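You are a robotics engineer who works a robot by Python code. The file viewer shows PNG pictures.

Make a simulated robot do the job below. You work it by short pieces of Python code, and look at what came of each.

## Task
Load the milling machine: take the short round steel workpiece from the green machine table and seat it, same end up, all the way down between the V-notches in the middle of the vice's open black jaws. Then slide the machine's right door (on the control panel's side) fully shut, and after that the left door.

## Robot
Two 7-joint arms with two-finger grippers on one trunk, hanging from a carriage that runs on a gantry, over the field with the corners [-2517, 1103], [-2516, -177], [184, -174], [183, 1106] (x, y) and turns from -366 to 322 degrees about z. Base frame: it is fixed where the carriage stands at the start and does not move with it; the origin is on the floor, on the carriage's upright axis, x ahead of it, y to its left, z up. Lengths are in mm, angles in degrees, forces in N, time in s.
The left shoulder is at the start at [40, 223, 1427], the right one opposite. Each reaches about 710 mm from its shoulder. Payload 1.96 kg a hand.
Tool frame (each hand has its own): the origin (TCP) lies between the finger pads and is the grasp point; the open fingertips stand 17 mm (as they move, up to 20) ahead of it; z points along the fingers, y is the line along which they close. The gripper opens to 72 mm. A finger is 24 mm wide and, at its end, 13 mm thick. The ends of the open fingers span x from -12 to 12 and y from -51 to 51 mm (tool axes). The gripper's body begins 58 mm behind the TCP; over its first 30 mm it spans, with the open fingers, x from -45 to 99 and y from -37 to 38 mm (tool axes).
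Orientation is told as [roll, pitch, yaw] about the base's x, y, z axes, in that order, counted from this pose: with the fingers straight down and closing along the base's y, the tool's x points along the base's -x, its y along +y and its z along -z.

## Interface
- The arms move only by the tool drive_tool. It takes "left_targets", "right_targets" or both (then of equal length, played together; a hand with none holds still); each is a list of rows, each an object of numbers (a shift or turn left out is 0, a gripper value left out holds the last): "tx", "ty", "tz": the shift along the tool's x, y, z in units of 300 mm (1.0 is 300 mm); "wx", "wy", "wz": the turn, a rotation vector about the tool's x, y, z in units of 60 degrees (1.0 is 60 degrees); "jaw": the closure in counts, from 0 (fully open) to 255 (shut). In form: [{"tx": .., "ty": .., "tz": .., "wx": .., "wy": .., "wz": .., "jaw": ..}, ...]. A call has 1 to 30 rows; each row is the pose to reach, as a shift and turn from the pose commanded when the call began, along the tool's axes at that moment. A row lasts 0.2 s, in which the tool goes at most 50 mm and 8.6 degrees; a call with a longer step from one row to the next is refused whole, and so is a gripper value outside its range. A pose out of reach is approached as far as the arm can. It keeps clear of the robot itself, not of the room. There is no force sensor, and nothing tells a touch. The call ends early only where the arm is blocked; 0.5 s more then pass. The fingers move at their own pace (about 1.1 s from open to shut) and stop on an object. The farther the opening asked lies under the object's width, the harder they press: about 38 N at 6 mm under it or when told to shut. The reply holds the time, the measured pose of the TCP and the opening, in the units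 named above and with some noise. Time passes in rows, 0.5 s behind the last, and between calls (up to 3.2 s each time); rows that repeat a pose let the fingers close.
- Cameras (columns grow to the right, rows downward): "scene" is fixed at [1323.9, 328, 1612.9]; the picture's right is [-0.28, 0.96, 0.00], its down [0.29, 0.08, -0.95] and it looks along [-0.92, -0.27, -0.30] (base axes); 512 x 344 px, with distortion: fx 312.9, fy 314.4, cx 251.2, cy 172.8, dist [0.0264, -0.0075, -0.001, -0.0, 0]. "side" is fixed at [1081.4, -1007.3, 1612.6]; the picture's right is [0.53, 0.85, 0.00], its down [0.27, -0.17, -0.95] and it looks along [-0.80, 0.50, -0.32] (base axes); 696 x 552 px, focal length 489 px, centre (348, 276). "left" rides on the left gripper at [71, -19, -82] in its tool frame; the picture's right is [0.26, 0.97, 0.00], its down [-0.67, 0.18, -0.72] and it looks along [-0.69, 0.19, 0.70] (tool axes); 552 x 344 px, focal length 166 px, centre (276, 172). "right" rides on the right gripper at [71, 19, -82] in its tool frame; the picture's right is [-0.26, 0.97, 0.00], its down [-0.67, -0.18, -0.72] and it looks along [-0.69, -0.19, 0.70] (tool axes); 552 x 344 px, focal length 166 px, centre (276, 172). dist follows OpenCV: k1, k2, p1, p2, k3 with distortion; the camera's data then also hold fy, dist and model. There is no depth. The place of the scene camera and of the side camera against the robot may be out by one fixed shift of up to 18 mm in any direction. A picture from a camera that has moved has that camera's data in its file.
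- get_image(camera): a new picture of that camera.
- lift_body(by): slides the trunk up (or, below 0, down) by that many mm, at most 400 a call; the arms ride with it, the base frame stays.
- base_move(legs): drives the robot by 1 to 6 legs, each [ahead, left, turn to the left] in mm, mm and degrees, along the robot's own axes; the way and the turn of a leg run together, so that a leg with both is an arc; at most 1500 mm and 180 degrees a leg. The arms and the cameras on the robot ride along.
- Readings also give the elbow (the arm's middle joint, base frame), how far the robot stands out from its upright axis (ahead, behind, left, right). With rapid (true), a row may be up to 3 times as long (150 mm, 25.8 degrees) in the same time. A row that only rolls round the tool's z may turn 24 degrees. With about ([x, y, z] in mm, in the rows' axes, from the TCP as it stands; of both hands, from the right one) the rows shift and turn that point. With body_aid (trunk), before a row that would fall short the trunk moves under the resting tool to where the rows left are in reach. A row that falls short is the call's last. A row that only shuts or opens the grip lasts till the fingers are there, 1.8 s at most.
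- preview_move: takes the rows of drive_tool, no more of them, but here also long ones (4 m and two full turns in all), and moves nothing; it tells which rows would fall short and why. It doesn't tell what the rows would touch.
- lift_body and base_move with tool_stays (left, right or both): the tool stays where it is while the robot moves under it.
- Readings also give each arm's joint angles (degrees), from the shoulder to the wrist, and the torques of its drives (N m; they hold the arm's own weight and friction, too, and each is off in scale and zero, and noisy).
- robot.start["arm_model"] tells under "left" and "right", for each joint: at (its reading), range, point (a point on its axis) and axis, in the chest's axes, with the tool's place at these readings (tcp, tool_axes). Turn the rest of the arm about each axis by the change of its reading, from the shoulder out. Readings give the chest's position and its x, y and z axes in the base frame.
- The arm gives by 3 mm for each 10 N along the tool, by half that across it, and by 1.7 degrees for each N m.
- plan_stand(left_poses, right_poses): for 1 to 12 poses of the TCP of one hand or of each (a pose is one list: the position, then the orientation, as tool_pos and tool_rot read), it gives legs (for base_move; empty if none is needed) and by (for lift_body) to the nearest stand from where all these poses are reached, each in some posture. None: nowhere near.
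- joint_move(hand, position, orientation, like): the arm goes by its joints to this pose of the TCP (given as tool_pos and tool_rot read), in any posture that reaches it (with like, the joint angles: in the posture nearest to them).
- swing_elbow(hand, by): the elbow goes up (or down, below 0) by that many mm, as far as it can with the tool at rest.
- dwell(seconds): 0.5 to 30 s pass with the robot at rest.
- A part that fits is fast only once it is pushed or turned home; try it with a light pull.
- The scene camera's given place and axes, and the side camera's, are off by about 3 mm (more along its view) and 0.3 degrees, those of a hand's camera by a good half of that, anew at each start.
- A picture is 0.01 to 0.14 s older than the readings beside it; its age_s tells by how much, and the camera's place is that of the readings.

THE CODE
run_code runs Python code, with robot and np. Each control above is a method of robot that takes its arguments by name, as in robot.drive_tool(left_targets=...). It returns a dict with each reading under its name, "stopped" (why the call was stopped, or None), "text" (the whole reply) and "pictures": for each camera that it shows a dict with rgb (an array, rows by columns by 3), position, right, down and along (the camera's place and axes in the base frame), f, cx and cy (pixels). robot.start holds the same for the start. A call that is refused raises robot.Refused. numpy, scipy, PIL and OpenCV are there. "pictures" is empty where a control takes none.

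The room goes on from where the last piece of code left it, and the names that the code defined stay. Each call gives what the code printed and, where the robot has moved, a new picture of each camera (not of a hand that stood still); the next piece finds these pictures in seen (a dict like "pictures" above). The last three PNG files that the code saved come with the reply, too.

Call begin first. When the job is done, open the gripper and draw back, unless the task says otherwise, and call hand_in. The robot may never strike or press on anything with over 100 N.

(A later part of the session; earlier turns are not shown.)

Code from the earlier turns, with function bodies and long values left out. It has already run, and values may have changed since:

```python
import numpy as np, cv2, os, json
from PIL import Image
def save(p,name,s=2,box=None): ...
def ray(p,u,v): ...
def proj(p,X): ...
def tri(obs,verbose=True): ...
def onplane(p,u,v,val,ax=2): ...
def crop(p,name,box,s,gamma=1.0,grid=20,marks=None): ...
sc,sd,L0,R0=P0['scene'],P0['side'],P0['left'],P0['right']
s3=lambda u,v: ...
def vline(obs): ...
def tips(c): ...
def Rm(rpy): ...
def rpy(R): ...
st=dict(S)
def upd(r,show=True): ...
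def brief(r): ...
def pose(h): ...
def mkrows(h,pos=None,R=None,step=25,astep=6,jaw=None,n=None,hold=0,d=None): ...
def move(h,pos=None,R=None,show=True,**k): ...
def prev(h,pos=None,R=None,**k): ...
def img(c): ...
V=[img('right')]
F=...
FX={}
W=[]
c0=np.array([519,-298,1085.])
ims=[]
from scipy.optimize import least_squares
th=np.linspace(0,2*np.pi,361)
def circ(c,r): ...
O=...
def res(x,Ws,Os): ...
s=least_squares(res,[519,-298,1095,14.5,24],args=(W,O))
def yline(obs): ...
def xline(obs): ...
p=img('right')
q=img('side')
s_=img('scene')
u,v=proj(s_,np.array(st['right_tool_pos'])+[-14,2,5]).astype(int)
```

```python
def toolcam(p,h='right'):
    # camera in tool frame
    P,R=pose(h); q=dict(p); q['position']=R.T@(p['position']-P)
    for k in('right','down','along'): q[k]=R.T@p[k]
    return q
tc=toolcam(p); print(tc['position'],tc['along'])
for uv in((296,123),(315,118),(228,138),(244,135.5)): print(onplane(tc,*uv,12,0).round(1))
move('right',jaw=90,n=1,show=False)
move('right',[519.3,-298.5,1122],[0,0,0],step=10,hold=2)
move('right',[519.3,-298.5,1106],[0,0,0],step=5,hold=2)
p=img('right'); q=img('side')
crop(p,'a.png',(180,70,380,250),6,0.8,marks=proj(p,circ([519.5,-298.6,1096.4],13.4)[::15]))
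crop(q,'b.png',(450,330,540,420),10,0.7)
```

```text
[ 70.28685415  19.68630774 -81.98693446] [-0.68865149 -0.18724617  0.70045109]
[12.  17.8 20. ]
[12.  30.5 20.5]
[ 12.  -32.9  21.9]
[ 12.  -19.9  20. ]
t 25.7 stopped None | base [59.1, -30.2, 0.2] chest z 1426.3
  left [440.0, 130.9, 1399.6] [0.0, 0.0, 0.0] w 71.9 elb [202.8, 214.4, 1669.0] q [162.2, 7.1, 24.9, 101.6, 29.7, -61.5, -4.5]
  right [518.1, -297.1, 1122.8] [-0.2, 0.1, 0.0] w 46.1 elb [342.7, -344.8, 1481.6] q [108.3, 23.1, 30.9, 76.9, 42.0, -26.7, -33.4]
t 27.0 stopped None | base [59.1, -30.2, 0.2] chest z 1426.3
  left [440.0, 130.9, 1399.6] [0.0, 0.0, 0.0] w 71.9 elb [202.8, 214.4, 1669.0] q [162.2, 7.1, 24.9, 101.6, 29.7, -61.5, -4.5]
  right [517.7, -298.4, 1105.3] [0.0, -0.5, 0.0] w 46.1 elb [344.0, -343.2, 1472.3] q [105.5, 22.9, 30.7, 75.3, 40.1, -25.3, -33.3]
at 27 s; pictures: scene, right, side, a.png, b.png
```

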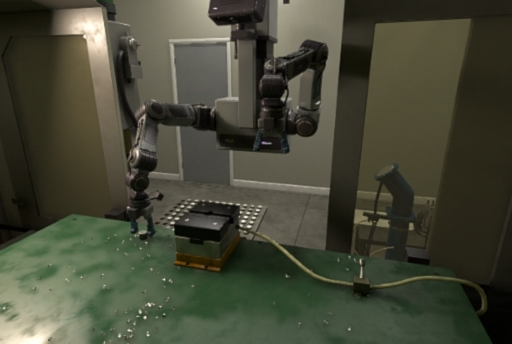

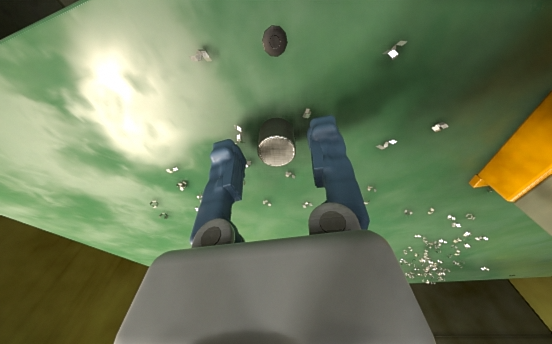

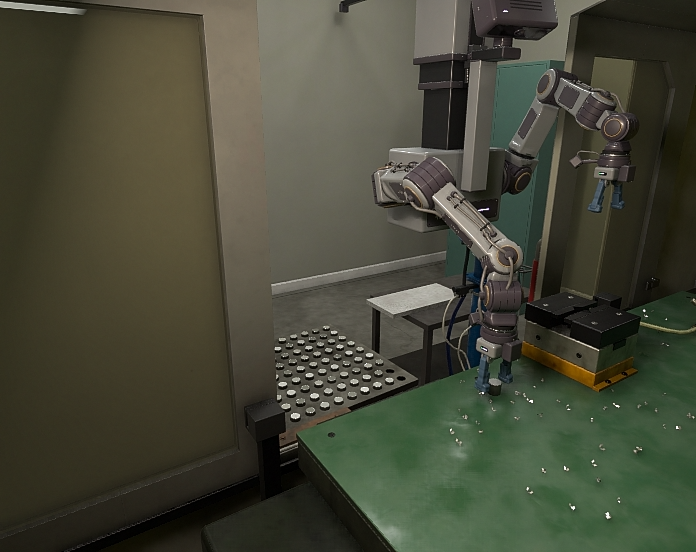

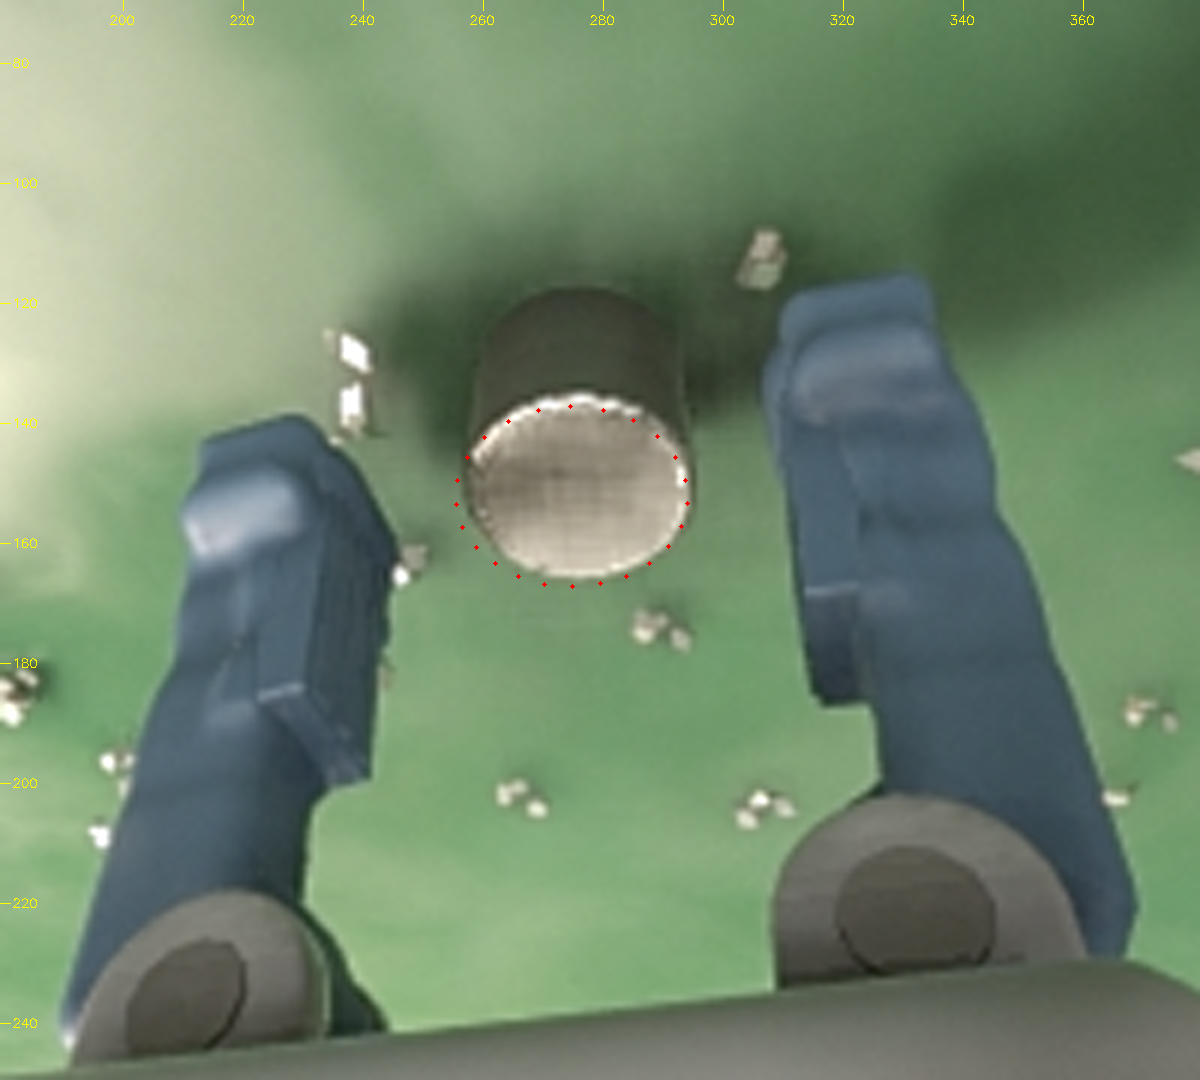

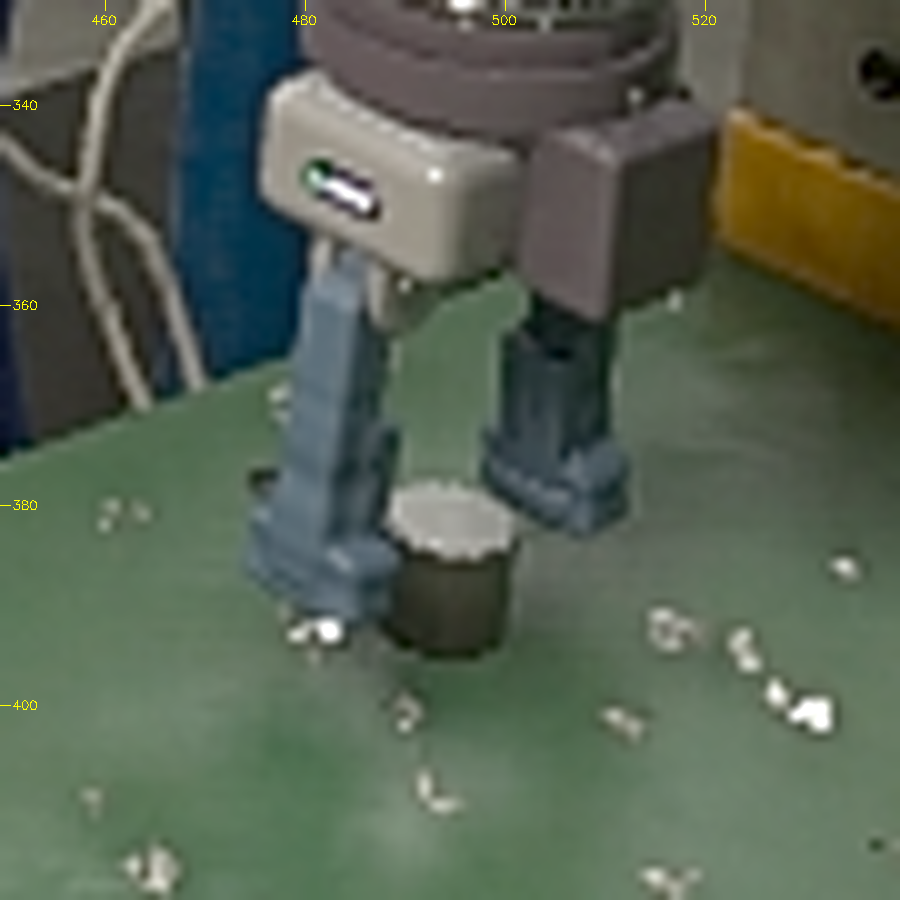

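```python
rows=[{'jaw':j} for j in (120,140,150,160,170,180,190,190)]
r=upd(robot.drive_tool(right_targets=rows))
p=img('right'); q=img('side'); G0=p; st_G0=dict(st)
crop(p,'a.png',(220,100,340,200),10,0.8,grid=10)
crop(q,'b.png',(450,330,540,420),10,0.7)
```

```text
t 29.6 stopped None | base [59.1, -30.2, 0.2] chest z 1426.3
  left [440.0, 130.9, 1399.6] [0.0, 0.0, 0.0] w 71.9 elb [202.8, 214.4, 1669.0] q [162.2, 7.1, 24.9, 101.6, 29.7, -61.5, -4.5]
  right [519.3, -300.6, 1105.2] [0.0, -0.5, 0.0] w 26.8 elb [344.0, -343.2, 1472.3] q [105.4, 23.0, 30.7, 75.2, 40.0, -25.4, -33.4]
at 30 s; pictures: scene, right, side, a.png, b.png
```

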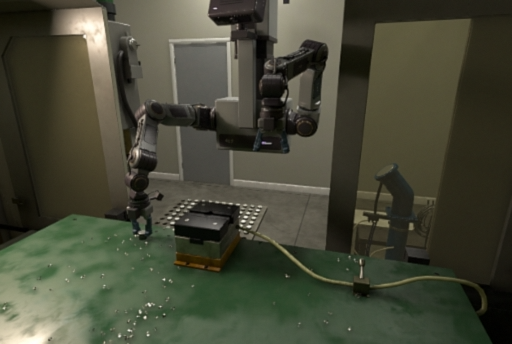

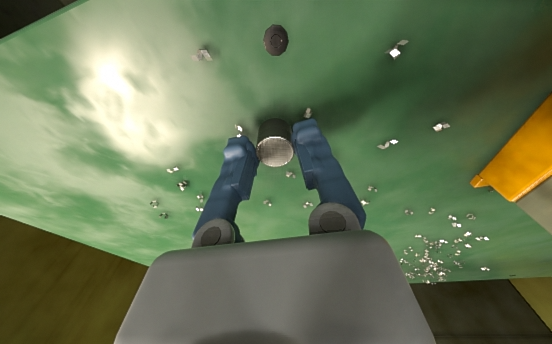

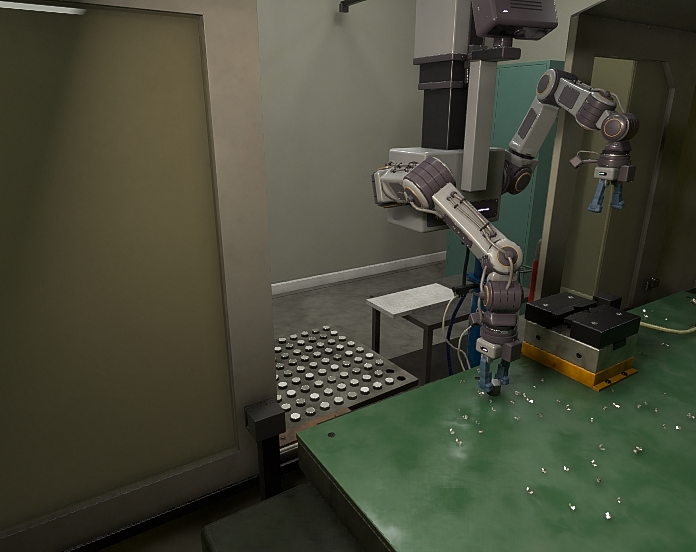

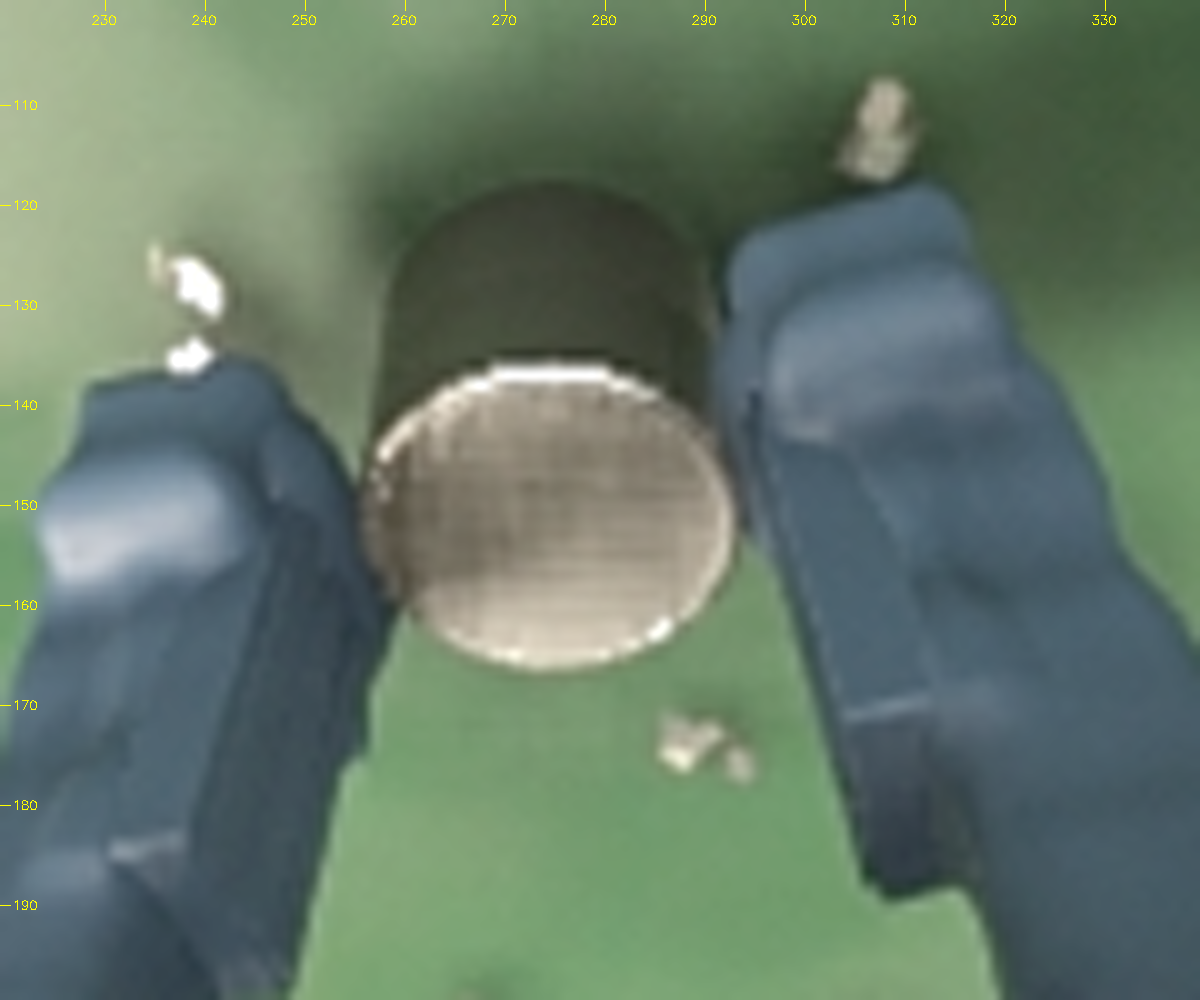

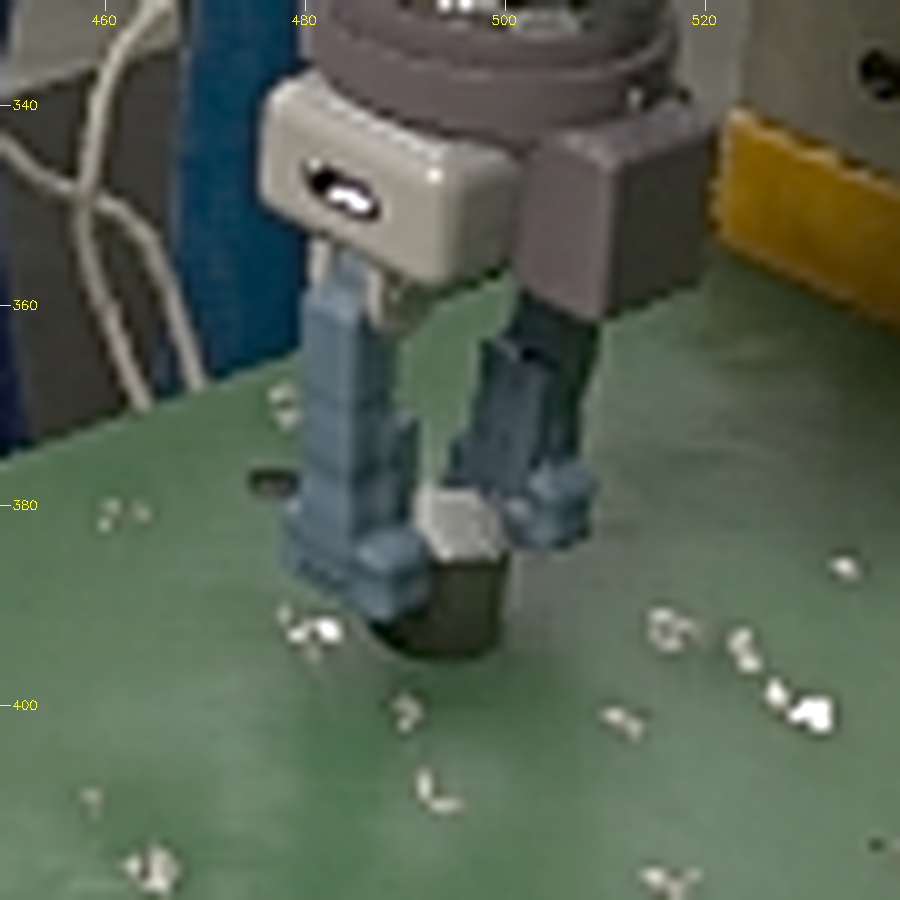

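```python
move('right',d=[0,0,30],step=8,hold=1)
p1=img('right'); q1=img('side')
if st['right_width']>24:
    move('right',[515,-298,1275],[0,0,0],step=20)
p=img('right'); q=img('side')
a=crop(p1,'a.png',(230,105,320,185),8,0.8,grid=10); b=crop(p,'a.png',(230,105,320,185),8,0.8,grid=10)
Image.fromarray(np.hstack([a,b])).save('a.png')
u,v=proj(q,np.array(st['right_tool_pos'])+[-14,2,5]).astype(int)
crop(q,'b.png',(u-35,v-35,u+35,v+35),12,0.7,grid=10)
```

```text
t 30.9 stopped None | base [59.1, -30.2, 0.2] chest z 1428.1
  left [439.9, 131.0, 1399.5] [0.0, 0.0, 0.0] w 71.9 elb [202.7, 215.8, 1667.5] q [162.1, 7.2, 24.9, 101.8, 29.7, -61.3, -4.4]
  right [519.3, -298.9, 1135.4] [0.0, -0.5, 0.0] w 26.8 elb [335.0, -346.5, 1486.7] q [109.5, 24.5, 32.8, 77.8, 44.4, -26.2, -34.6]
t 32.8 stopped None | base [59.1, -30.2, 0.2] chest z 1428.1
  left [440.0, 131.0, 1399.6] [0.0, 0.0, 0.0] w 71.9 elb [202.7, 215.8, 1667.5] q [162.1, 7.2, 24.9, 101.8, 29.7, -61.3, -4.4]
  right [515.7, -298.3, 1274.2] [0.1, 0.4, 0.1] w 26.8 elb [301.4, -341.7, 1566.2] q [130.5, 23.3, 31.3, 82.1, 55.2, -41.8, -37.7]
at 33 s; pictures: scene, right, side, a.png, b.png
```

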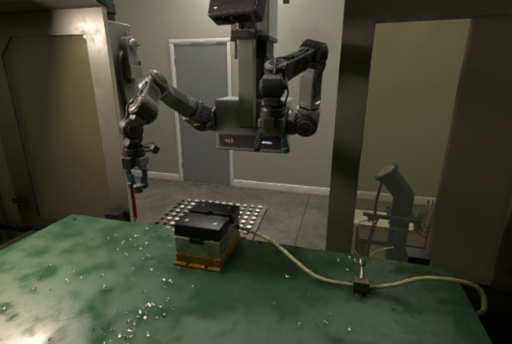

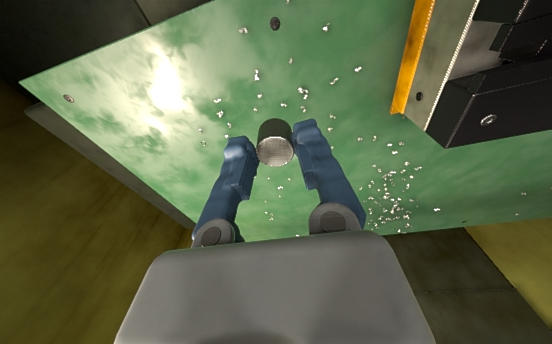

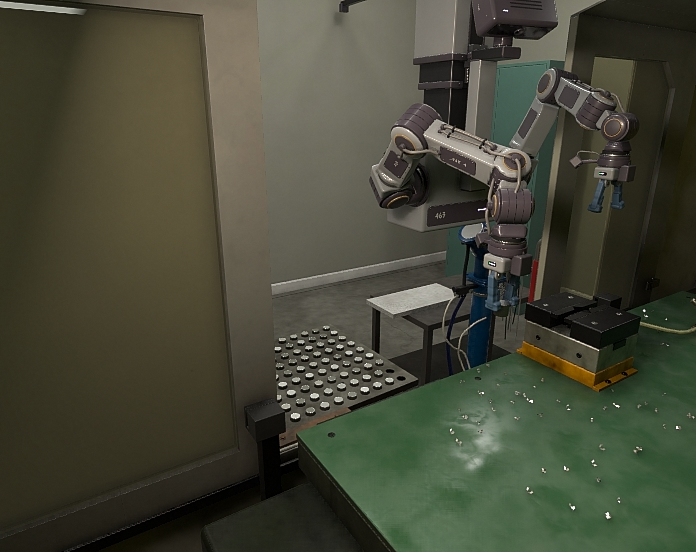

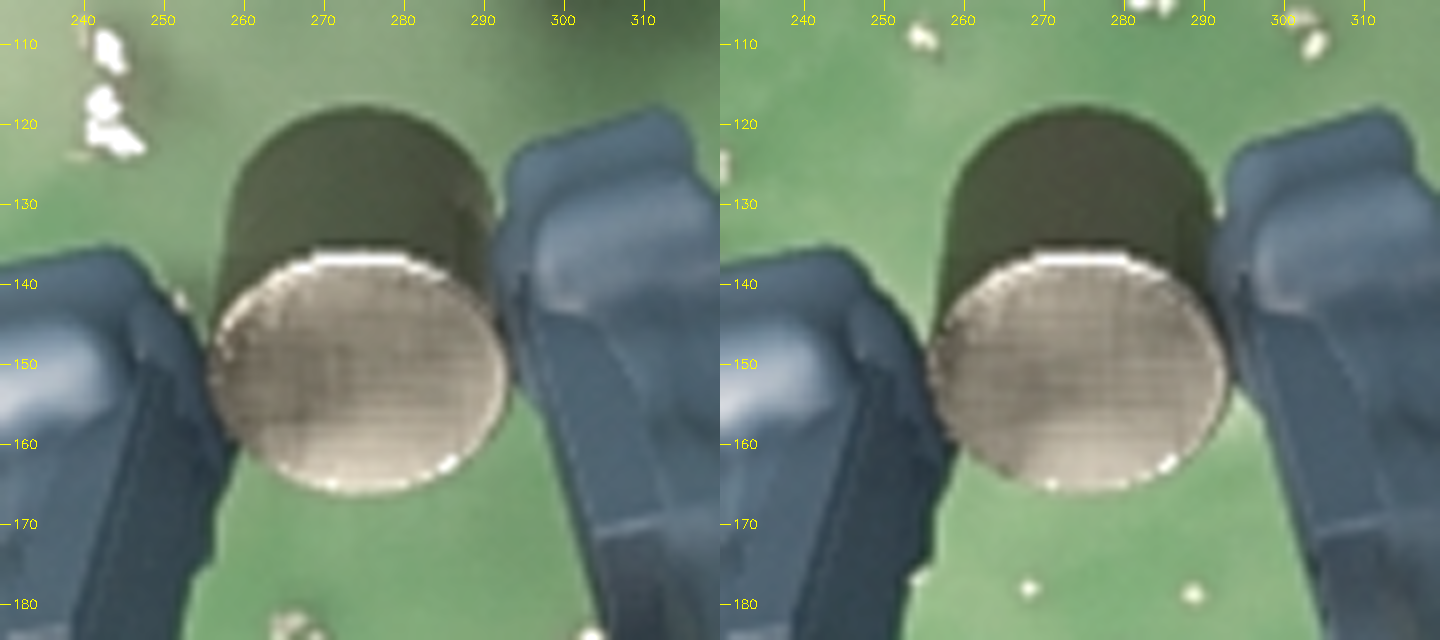

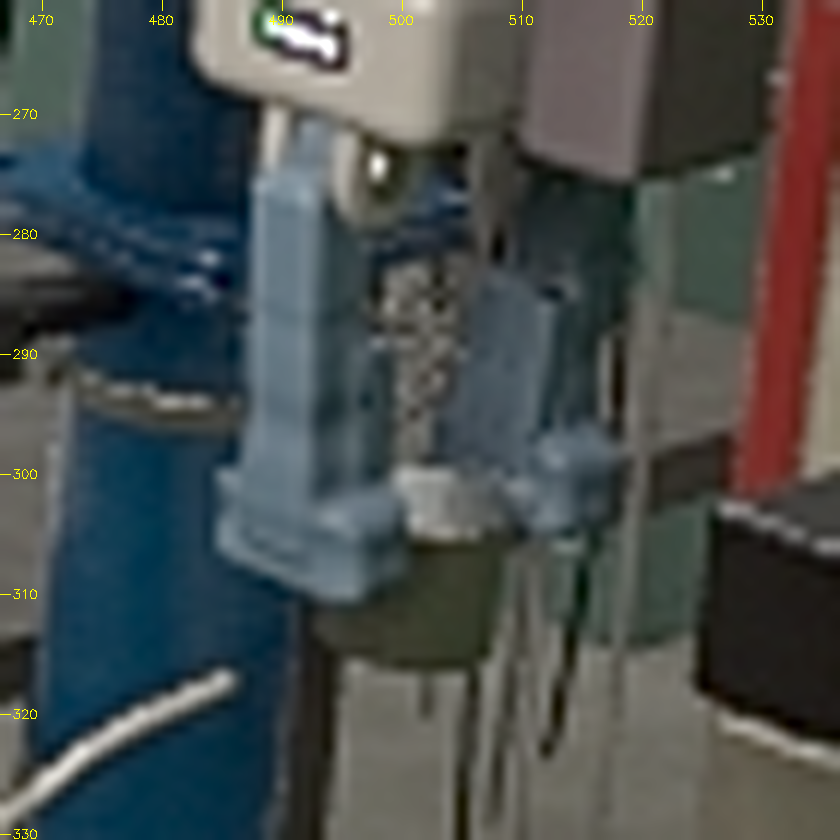

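```python
Oh=(255.3,293.2,135.6,166.3,117.6)
s=least_squares(lambda x:res([x[0],x[1],x[2],13.4,x[3]],[p],[Oh]),[515,-298,1265,24]);print('piece top rel TCP',(s.x[:3]-st['right_tool_pos']).round(1),s.x[3].round(1),s.fun.round(1))
move('right',[525,-47,1275],[0,0,0],step=25,show=False)
move('right',[525.5,-46.3,1243],[0,0,0],step=8,hold=2)
p=img('right'); q=img('side'); pl=img('left')
s=least_squares(lambda x:res([x[0],x[1],x[2],13.4,x[3]],[p],[Oh]),[525,-46,1235,24]);print('piece top',s.x.round(1))
crop(p,'a.png',(180,70,380,220),7,0.55,grid=10,marks=proj(p,[FX[k] for k in FX]))
crop(q,'b.png',(540,260,630,340),12,0.6,grid=10)
```

```text
piece top rel TCP [ 1.4 -0.6 -8.1] 24.4 [-0.2  0.2  0.2 -0.2  0. ]
t 37.4 stopped None | base [59.1, -30.3, 0.2] chest z 1427.0
  left [439.9, 130.9, 1399.5] [0.0, 0.0, 0.0] w 71.9 elb [201.3, 214.3, 1665.8] q [162.1, 7.2, 24.9, 101.7, 29.7, -61.4, -4.4]
  right [525.8, -44.9, 1242.3] [0.1, -0.1, -0.1] w 26.8 elb [332.2, -170.5, 1516.1] q [115.8, -14.2, 43.4, 56.7, 55.0, -48.7, -13.9]
piece top [ 527.   -47.5 1234.5   24.1]
at 37 s; pictures: scene, right, side, a.png, b.png
```

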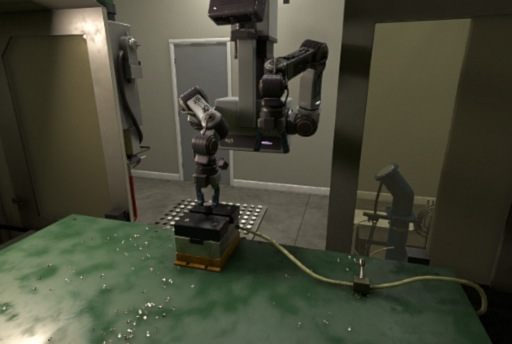

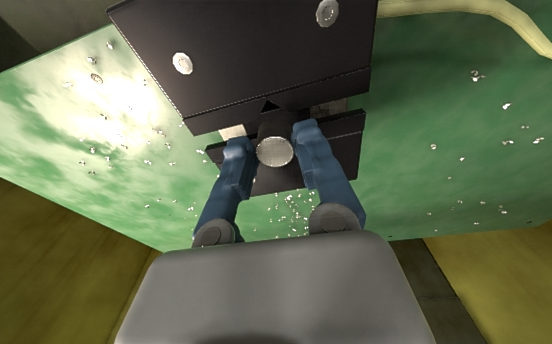

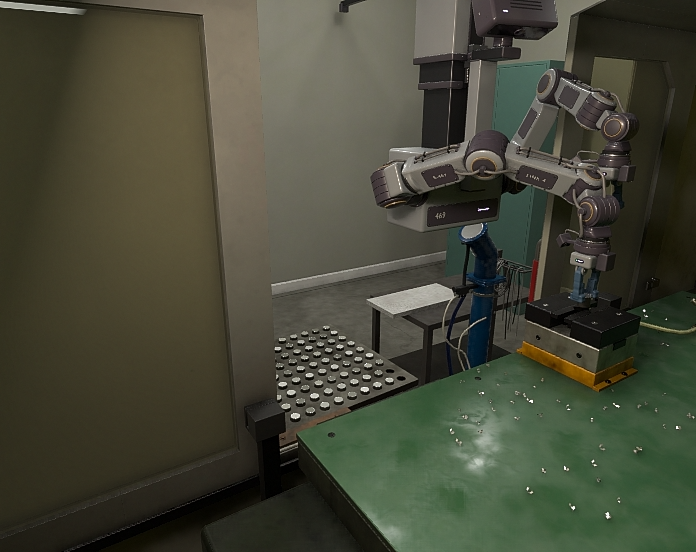

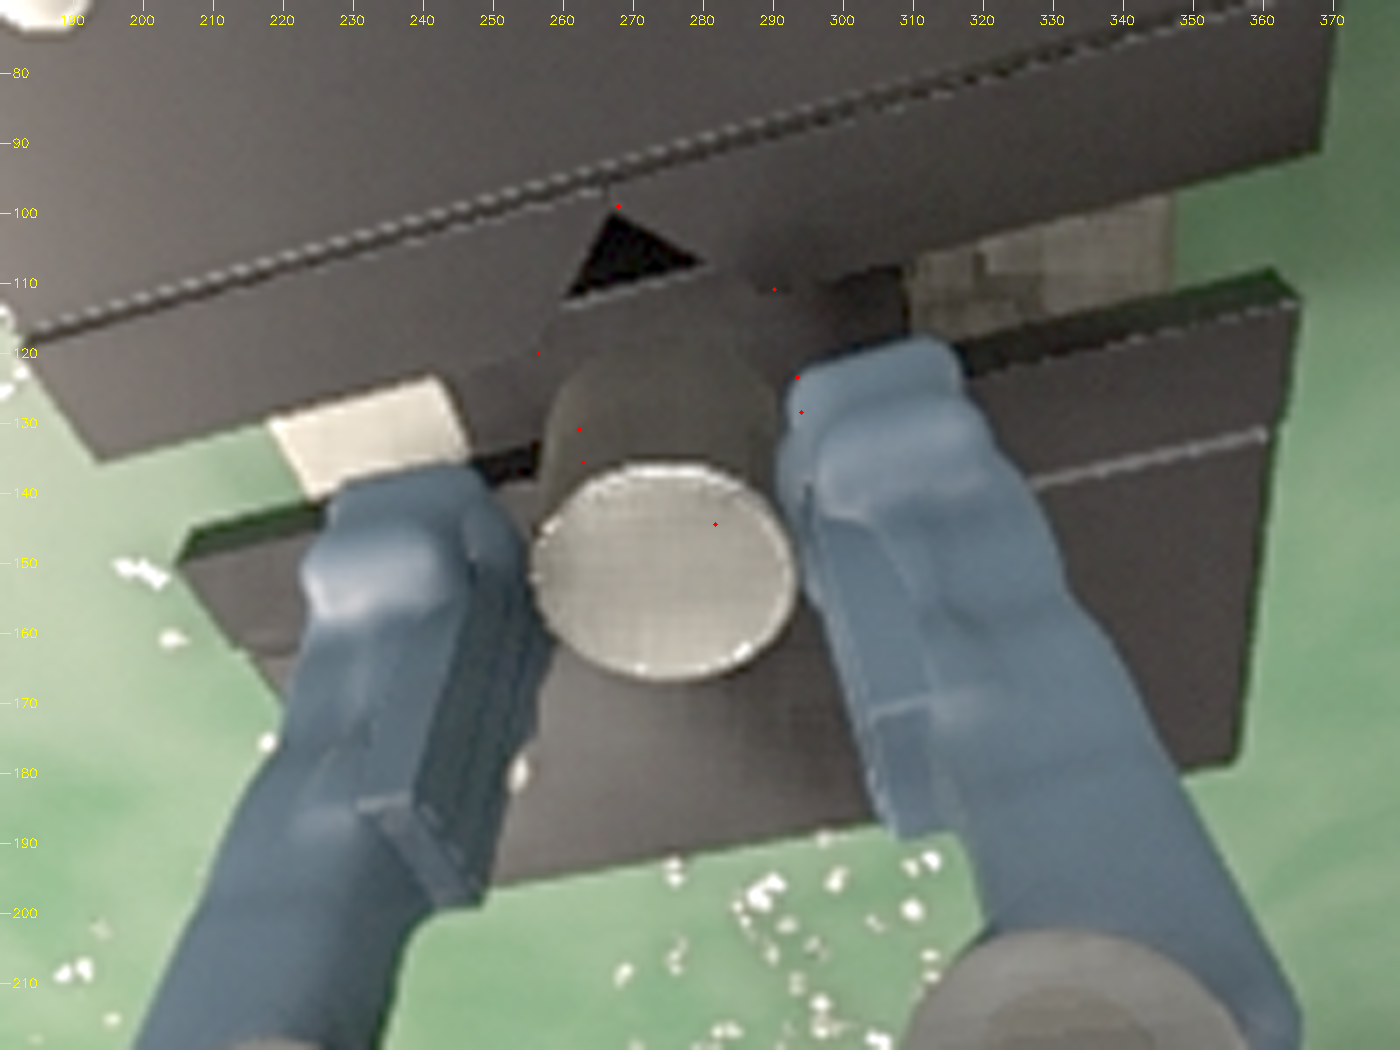

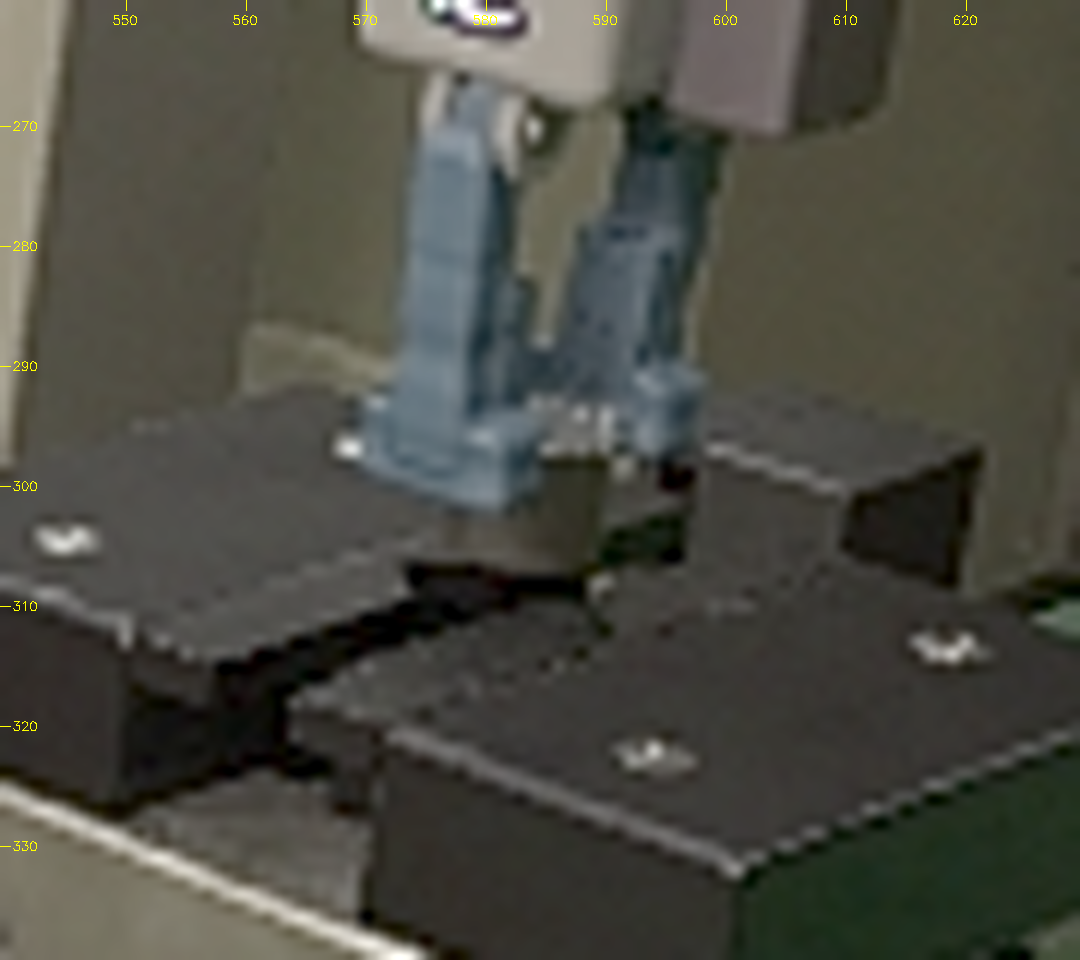

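```python
def corners(p,uv,z=1199.3):
    X=np.array([onplane(p,u,v,z) for u,v in uv]);print(X[:,:2].round(1).tolist(),'centre',X.mean(0).round(1),'w',np.linalg.norm(X[0]-X[1]).round(1),np.linalg.norm(X[2]-X[3]).round(1));return X
corners(V[1],[(209,120.3),(355.3,81),(217.7,133.5),(353.5,99.5)])
print([onplane(V[1],*F[k][1],1199.3).round(1) for k in('nA','fA')])
corners(p,[(194,135.7),(368.3,91),(204.5,150),(365.3,112.5)])
print(onplane(p,267.5,99.3,1199.3).round(1))
for z in(1198,1200.5): corners(p,[(194,135.7),(368.3,91),(204.5,150),(365.3,112.5)],z)
```

```text
[[516.2, -118.5], [517.2, 26.5], [532.9, -117.8], [533.8, 25.9]] centre [ 525.   -46.  1199.3] w 145.0 143.7
[array([ 503. ,  -46.1, 1199.3]), array([ 546.9,  -46.3, 1199.3])]
[[517.3, -119.4], [517.6, 25.9], [534.0, -119.4], [534.5, 25.5]] centre [ 525.9  -46.8 1199.3] w 145.3 144.9
[ 504.   -46.6 1199.3]
[[518.0, -120.3], [518.3, 26.4], [534.8, -120.3], [535.3, 26.1]] centre [ 526.6  -47.  1198. ] w 146.7 146.4
[[516.7, -118.5], [517.0, 25.4], [533.2, -118.5], [533.8, 25.0]] centre [ 525.2  -46.6 1200.5] w 143.9 143.5
at 37 s; pictures: none, as the robot has not moved
```

```python
def nudge(h,d,n,hold=2,jaw=None,show=True):
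    R=pose(h)[1]; t=R.T@np.array(d,float)
    rows=[dict(tx=float(t[0]*min(i,n)/n/300),ty=float(t[1]*min(i,n)/n/300),tz=float(t[2]*min(i,n)/n/300)) for i in range(1,n+1+hold)]
    if jaw is not None:
        for r in rows: r['jaw']=jaw
    return upd(robot.drive_tool(**{h+'_targets':rows}),show)
nudge('right',[-1.2,0.7,-6],3); print(st['right_joint torques'])
nudge('right',[0,0,-10],5); print(st['right_joint torques'])
p=img('right'); q=img('side')
s=least_squares(lambda x:res([x[0],x[1],x[2],13.4,x[3]],[p],[Oh]),[525,-46,1225,24]);print('piece top',s.x.round(1))
crop(p,'a.png',(180,70,390,220),7,0.55,grid=10,marks=proj(p,[FX[k] for k in FX]))
crop(q,'b.png',(540,260,630,340),12,0.6,grid=10)
```

```text
t 38.4 stopped None | base [59.1, -30.2, 0.2] chest z 1427.0
  left [439.9, 130.9, 1399.5] [0.0, 0.0, 0.0] w 71.9 elb [201.3, 214.3, 1665.8] q [162.1, 7.1, 24.9, 101.7, 29.7, -61.4, -4.4]
  right [525.5, -44.8, 1237.0] [0.1, -0.1, -0.1] w 26.8 elb [332.8, -171.9, 1512.4] q [115.0, -14.3, 43.3, 56.7, 54.7, -47.9, -13.6]
[15.91, 4.86, 1.91, -3.07, -0.05, -0.01, -0.01]
t 39.9 stopped None | base [59.1, -30.2, 0.2] chest z 1427.0
  left [439.9, 130.9, 1399.5] [0.0, 0.0, 0.0] w 71.9 elb [201.3, 214.3, 1665.8] q [162.1, 7.2, 24.9, 101.7, 29.7, -61.4, -4.4]
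  right [525.2, -44.7, 1225.9] [0.1, -0.1, -0.1] w 26.8 elb [335.1, -168.0, 1507.6] q [113.7, -14.2, 43.3, 56.8, 54.1, -46.6, -13.2]
[15.76, 4.02, 1.85, -3.11, -0.07, 0.02, -0.03]
piece top [ 525.8  -43.3 1218.1   24. ]
at 40 s; pictures: scene, right, side, a.png, b.png
```

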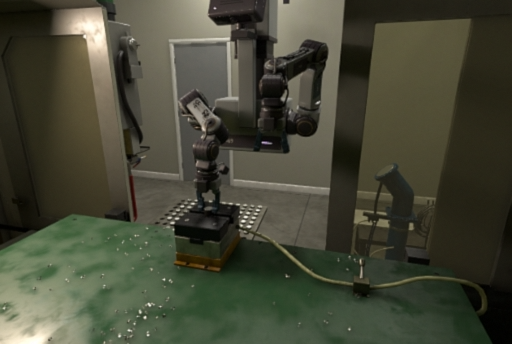

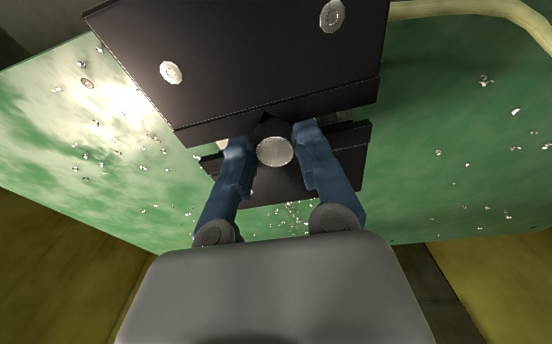

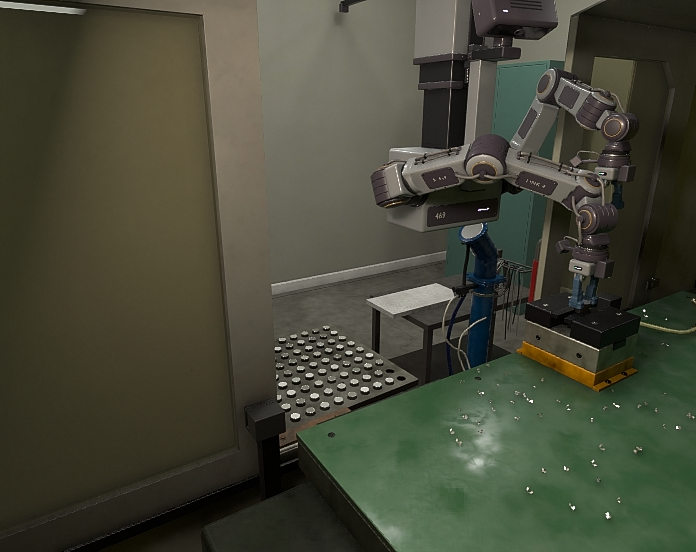

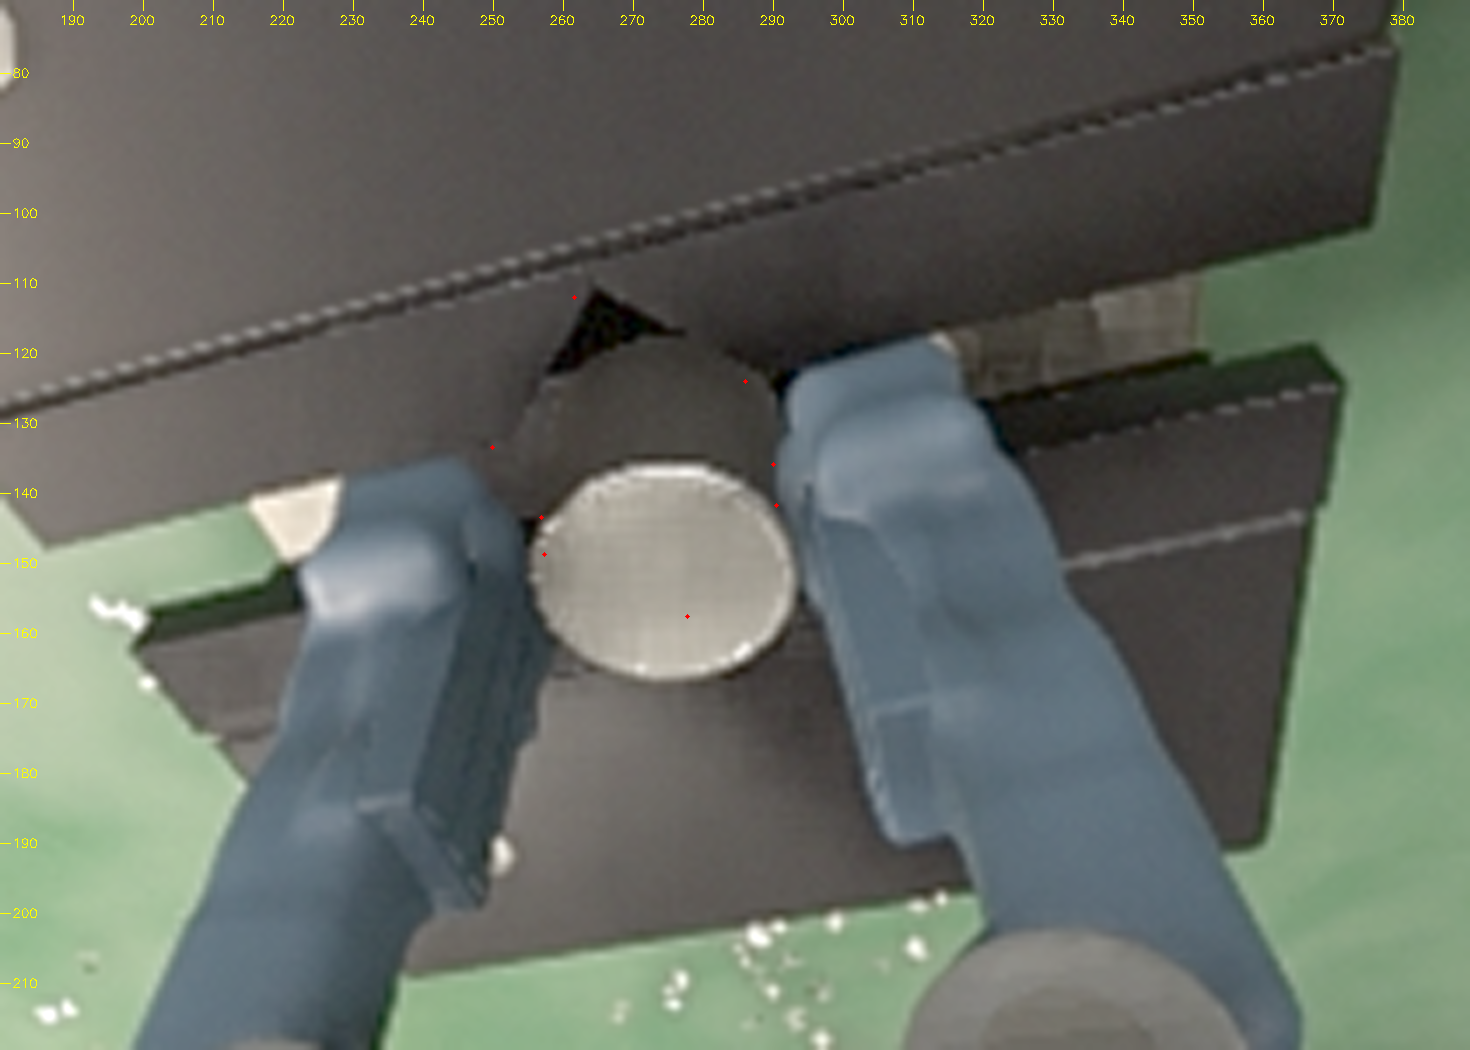

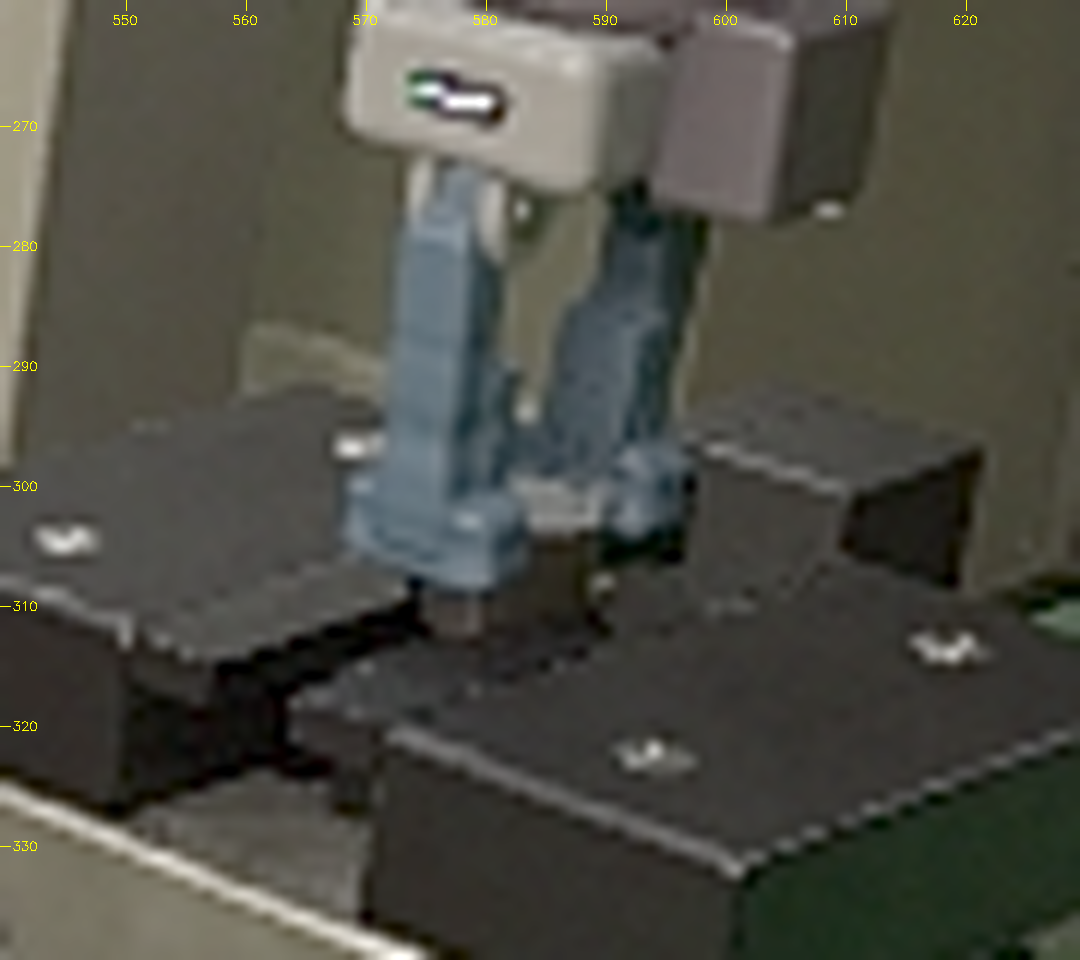

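```python
for z in(1198,1199.3,1200.5): corners(p,[(186.3,148),(375.7,102),(198,162.5),(371.7,124)],z)
print(onplane(p,265,110.3,1199.3).round(1), s.x.round(1))
```

```text
[[517.7, -117.4], [518.1, 29.5], [534.6, -117.7], [535.0, 29.1]] centre [ 526.3  -44.1 1198. ] w 146.9 146.8
[[516.9, -116.3], [517.4, 28.9], [533.7, -116.5], [534.0, 28.5]] centre [ 525.5  -43.9 1199.3] w 145.2 145.1
[[516.3, -115.3], [516.7, 28.4], [532.8, -115.5], [533.2, 28.0]] centre [ 524.7  -43.6 1200.5] w 143.6 143.5
[ 503.4  -43.7 1199.3] [ 525.8  -43.3 1218.1   24. ]
at 40 s; pictures: none, as the robot has not moved
```

```python
for dz in (-3,-2,-1.5,-1.5):
    nudge('right',[0,0,dz],2,hold=1,show=False); p=img('right')
    print(dz,st['right_tool_pos'],st['right_tool_rot'],st['right_width'],st['right_joint torques'],p['position'])
q=img('side')
crop(p,'a.png',(170,70,390,220),7,0.55,grid=10)
crop(q,'b.png',(540,260,630,340),12,0.6,grid=10)
```

```text
-3 [525.5, -46.0, 1223.4] [0.1, -0.1, -0.1] 26.8 [15.62, 4.62, 2.15, -2.88, -0.1, 0.05, -0.04] [ 454.5  -26.  1305.5]
-2 [525.8, -46.0, 1222.9] [0.1, -0.2, -0.1] 26.8 [12.93, 3.21, 1.26, -2.57, -0.11, 0.13, -0.02] [ 454.9  -26.4 1305.1]
-1.5 [525.5, -44.6, 1222.5] [0.0, -0.3, 0.0] 26.8 [12.21, 3.26, 1.07, -2.14, -0.11, 0.08, -0.06] [ 455.4  -26.2 1305. ]
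-1.5 [525.5, -44.5, 1222.4] [0.0, -0.3, 0.0] 26.8 [9.91, 3.13, 0.66, -1.38, 0.0, 0.18, -0.02] [ 455.4  -26.2 1305. ]
at 43 s; pictures: scene, right, side, a.png, b.png
```

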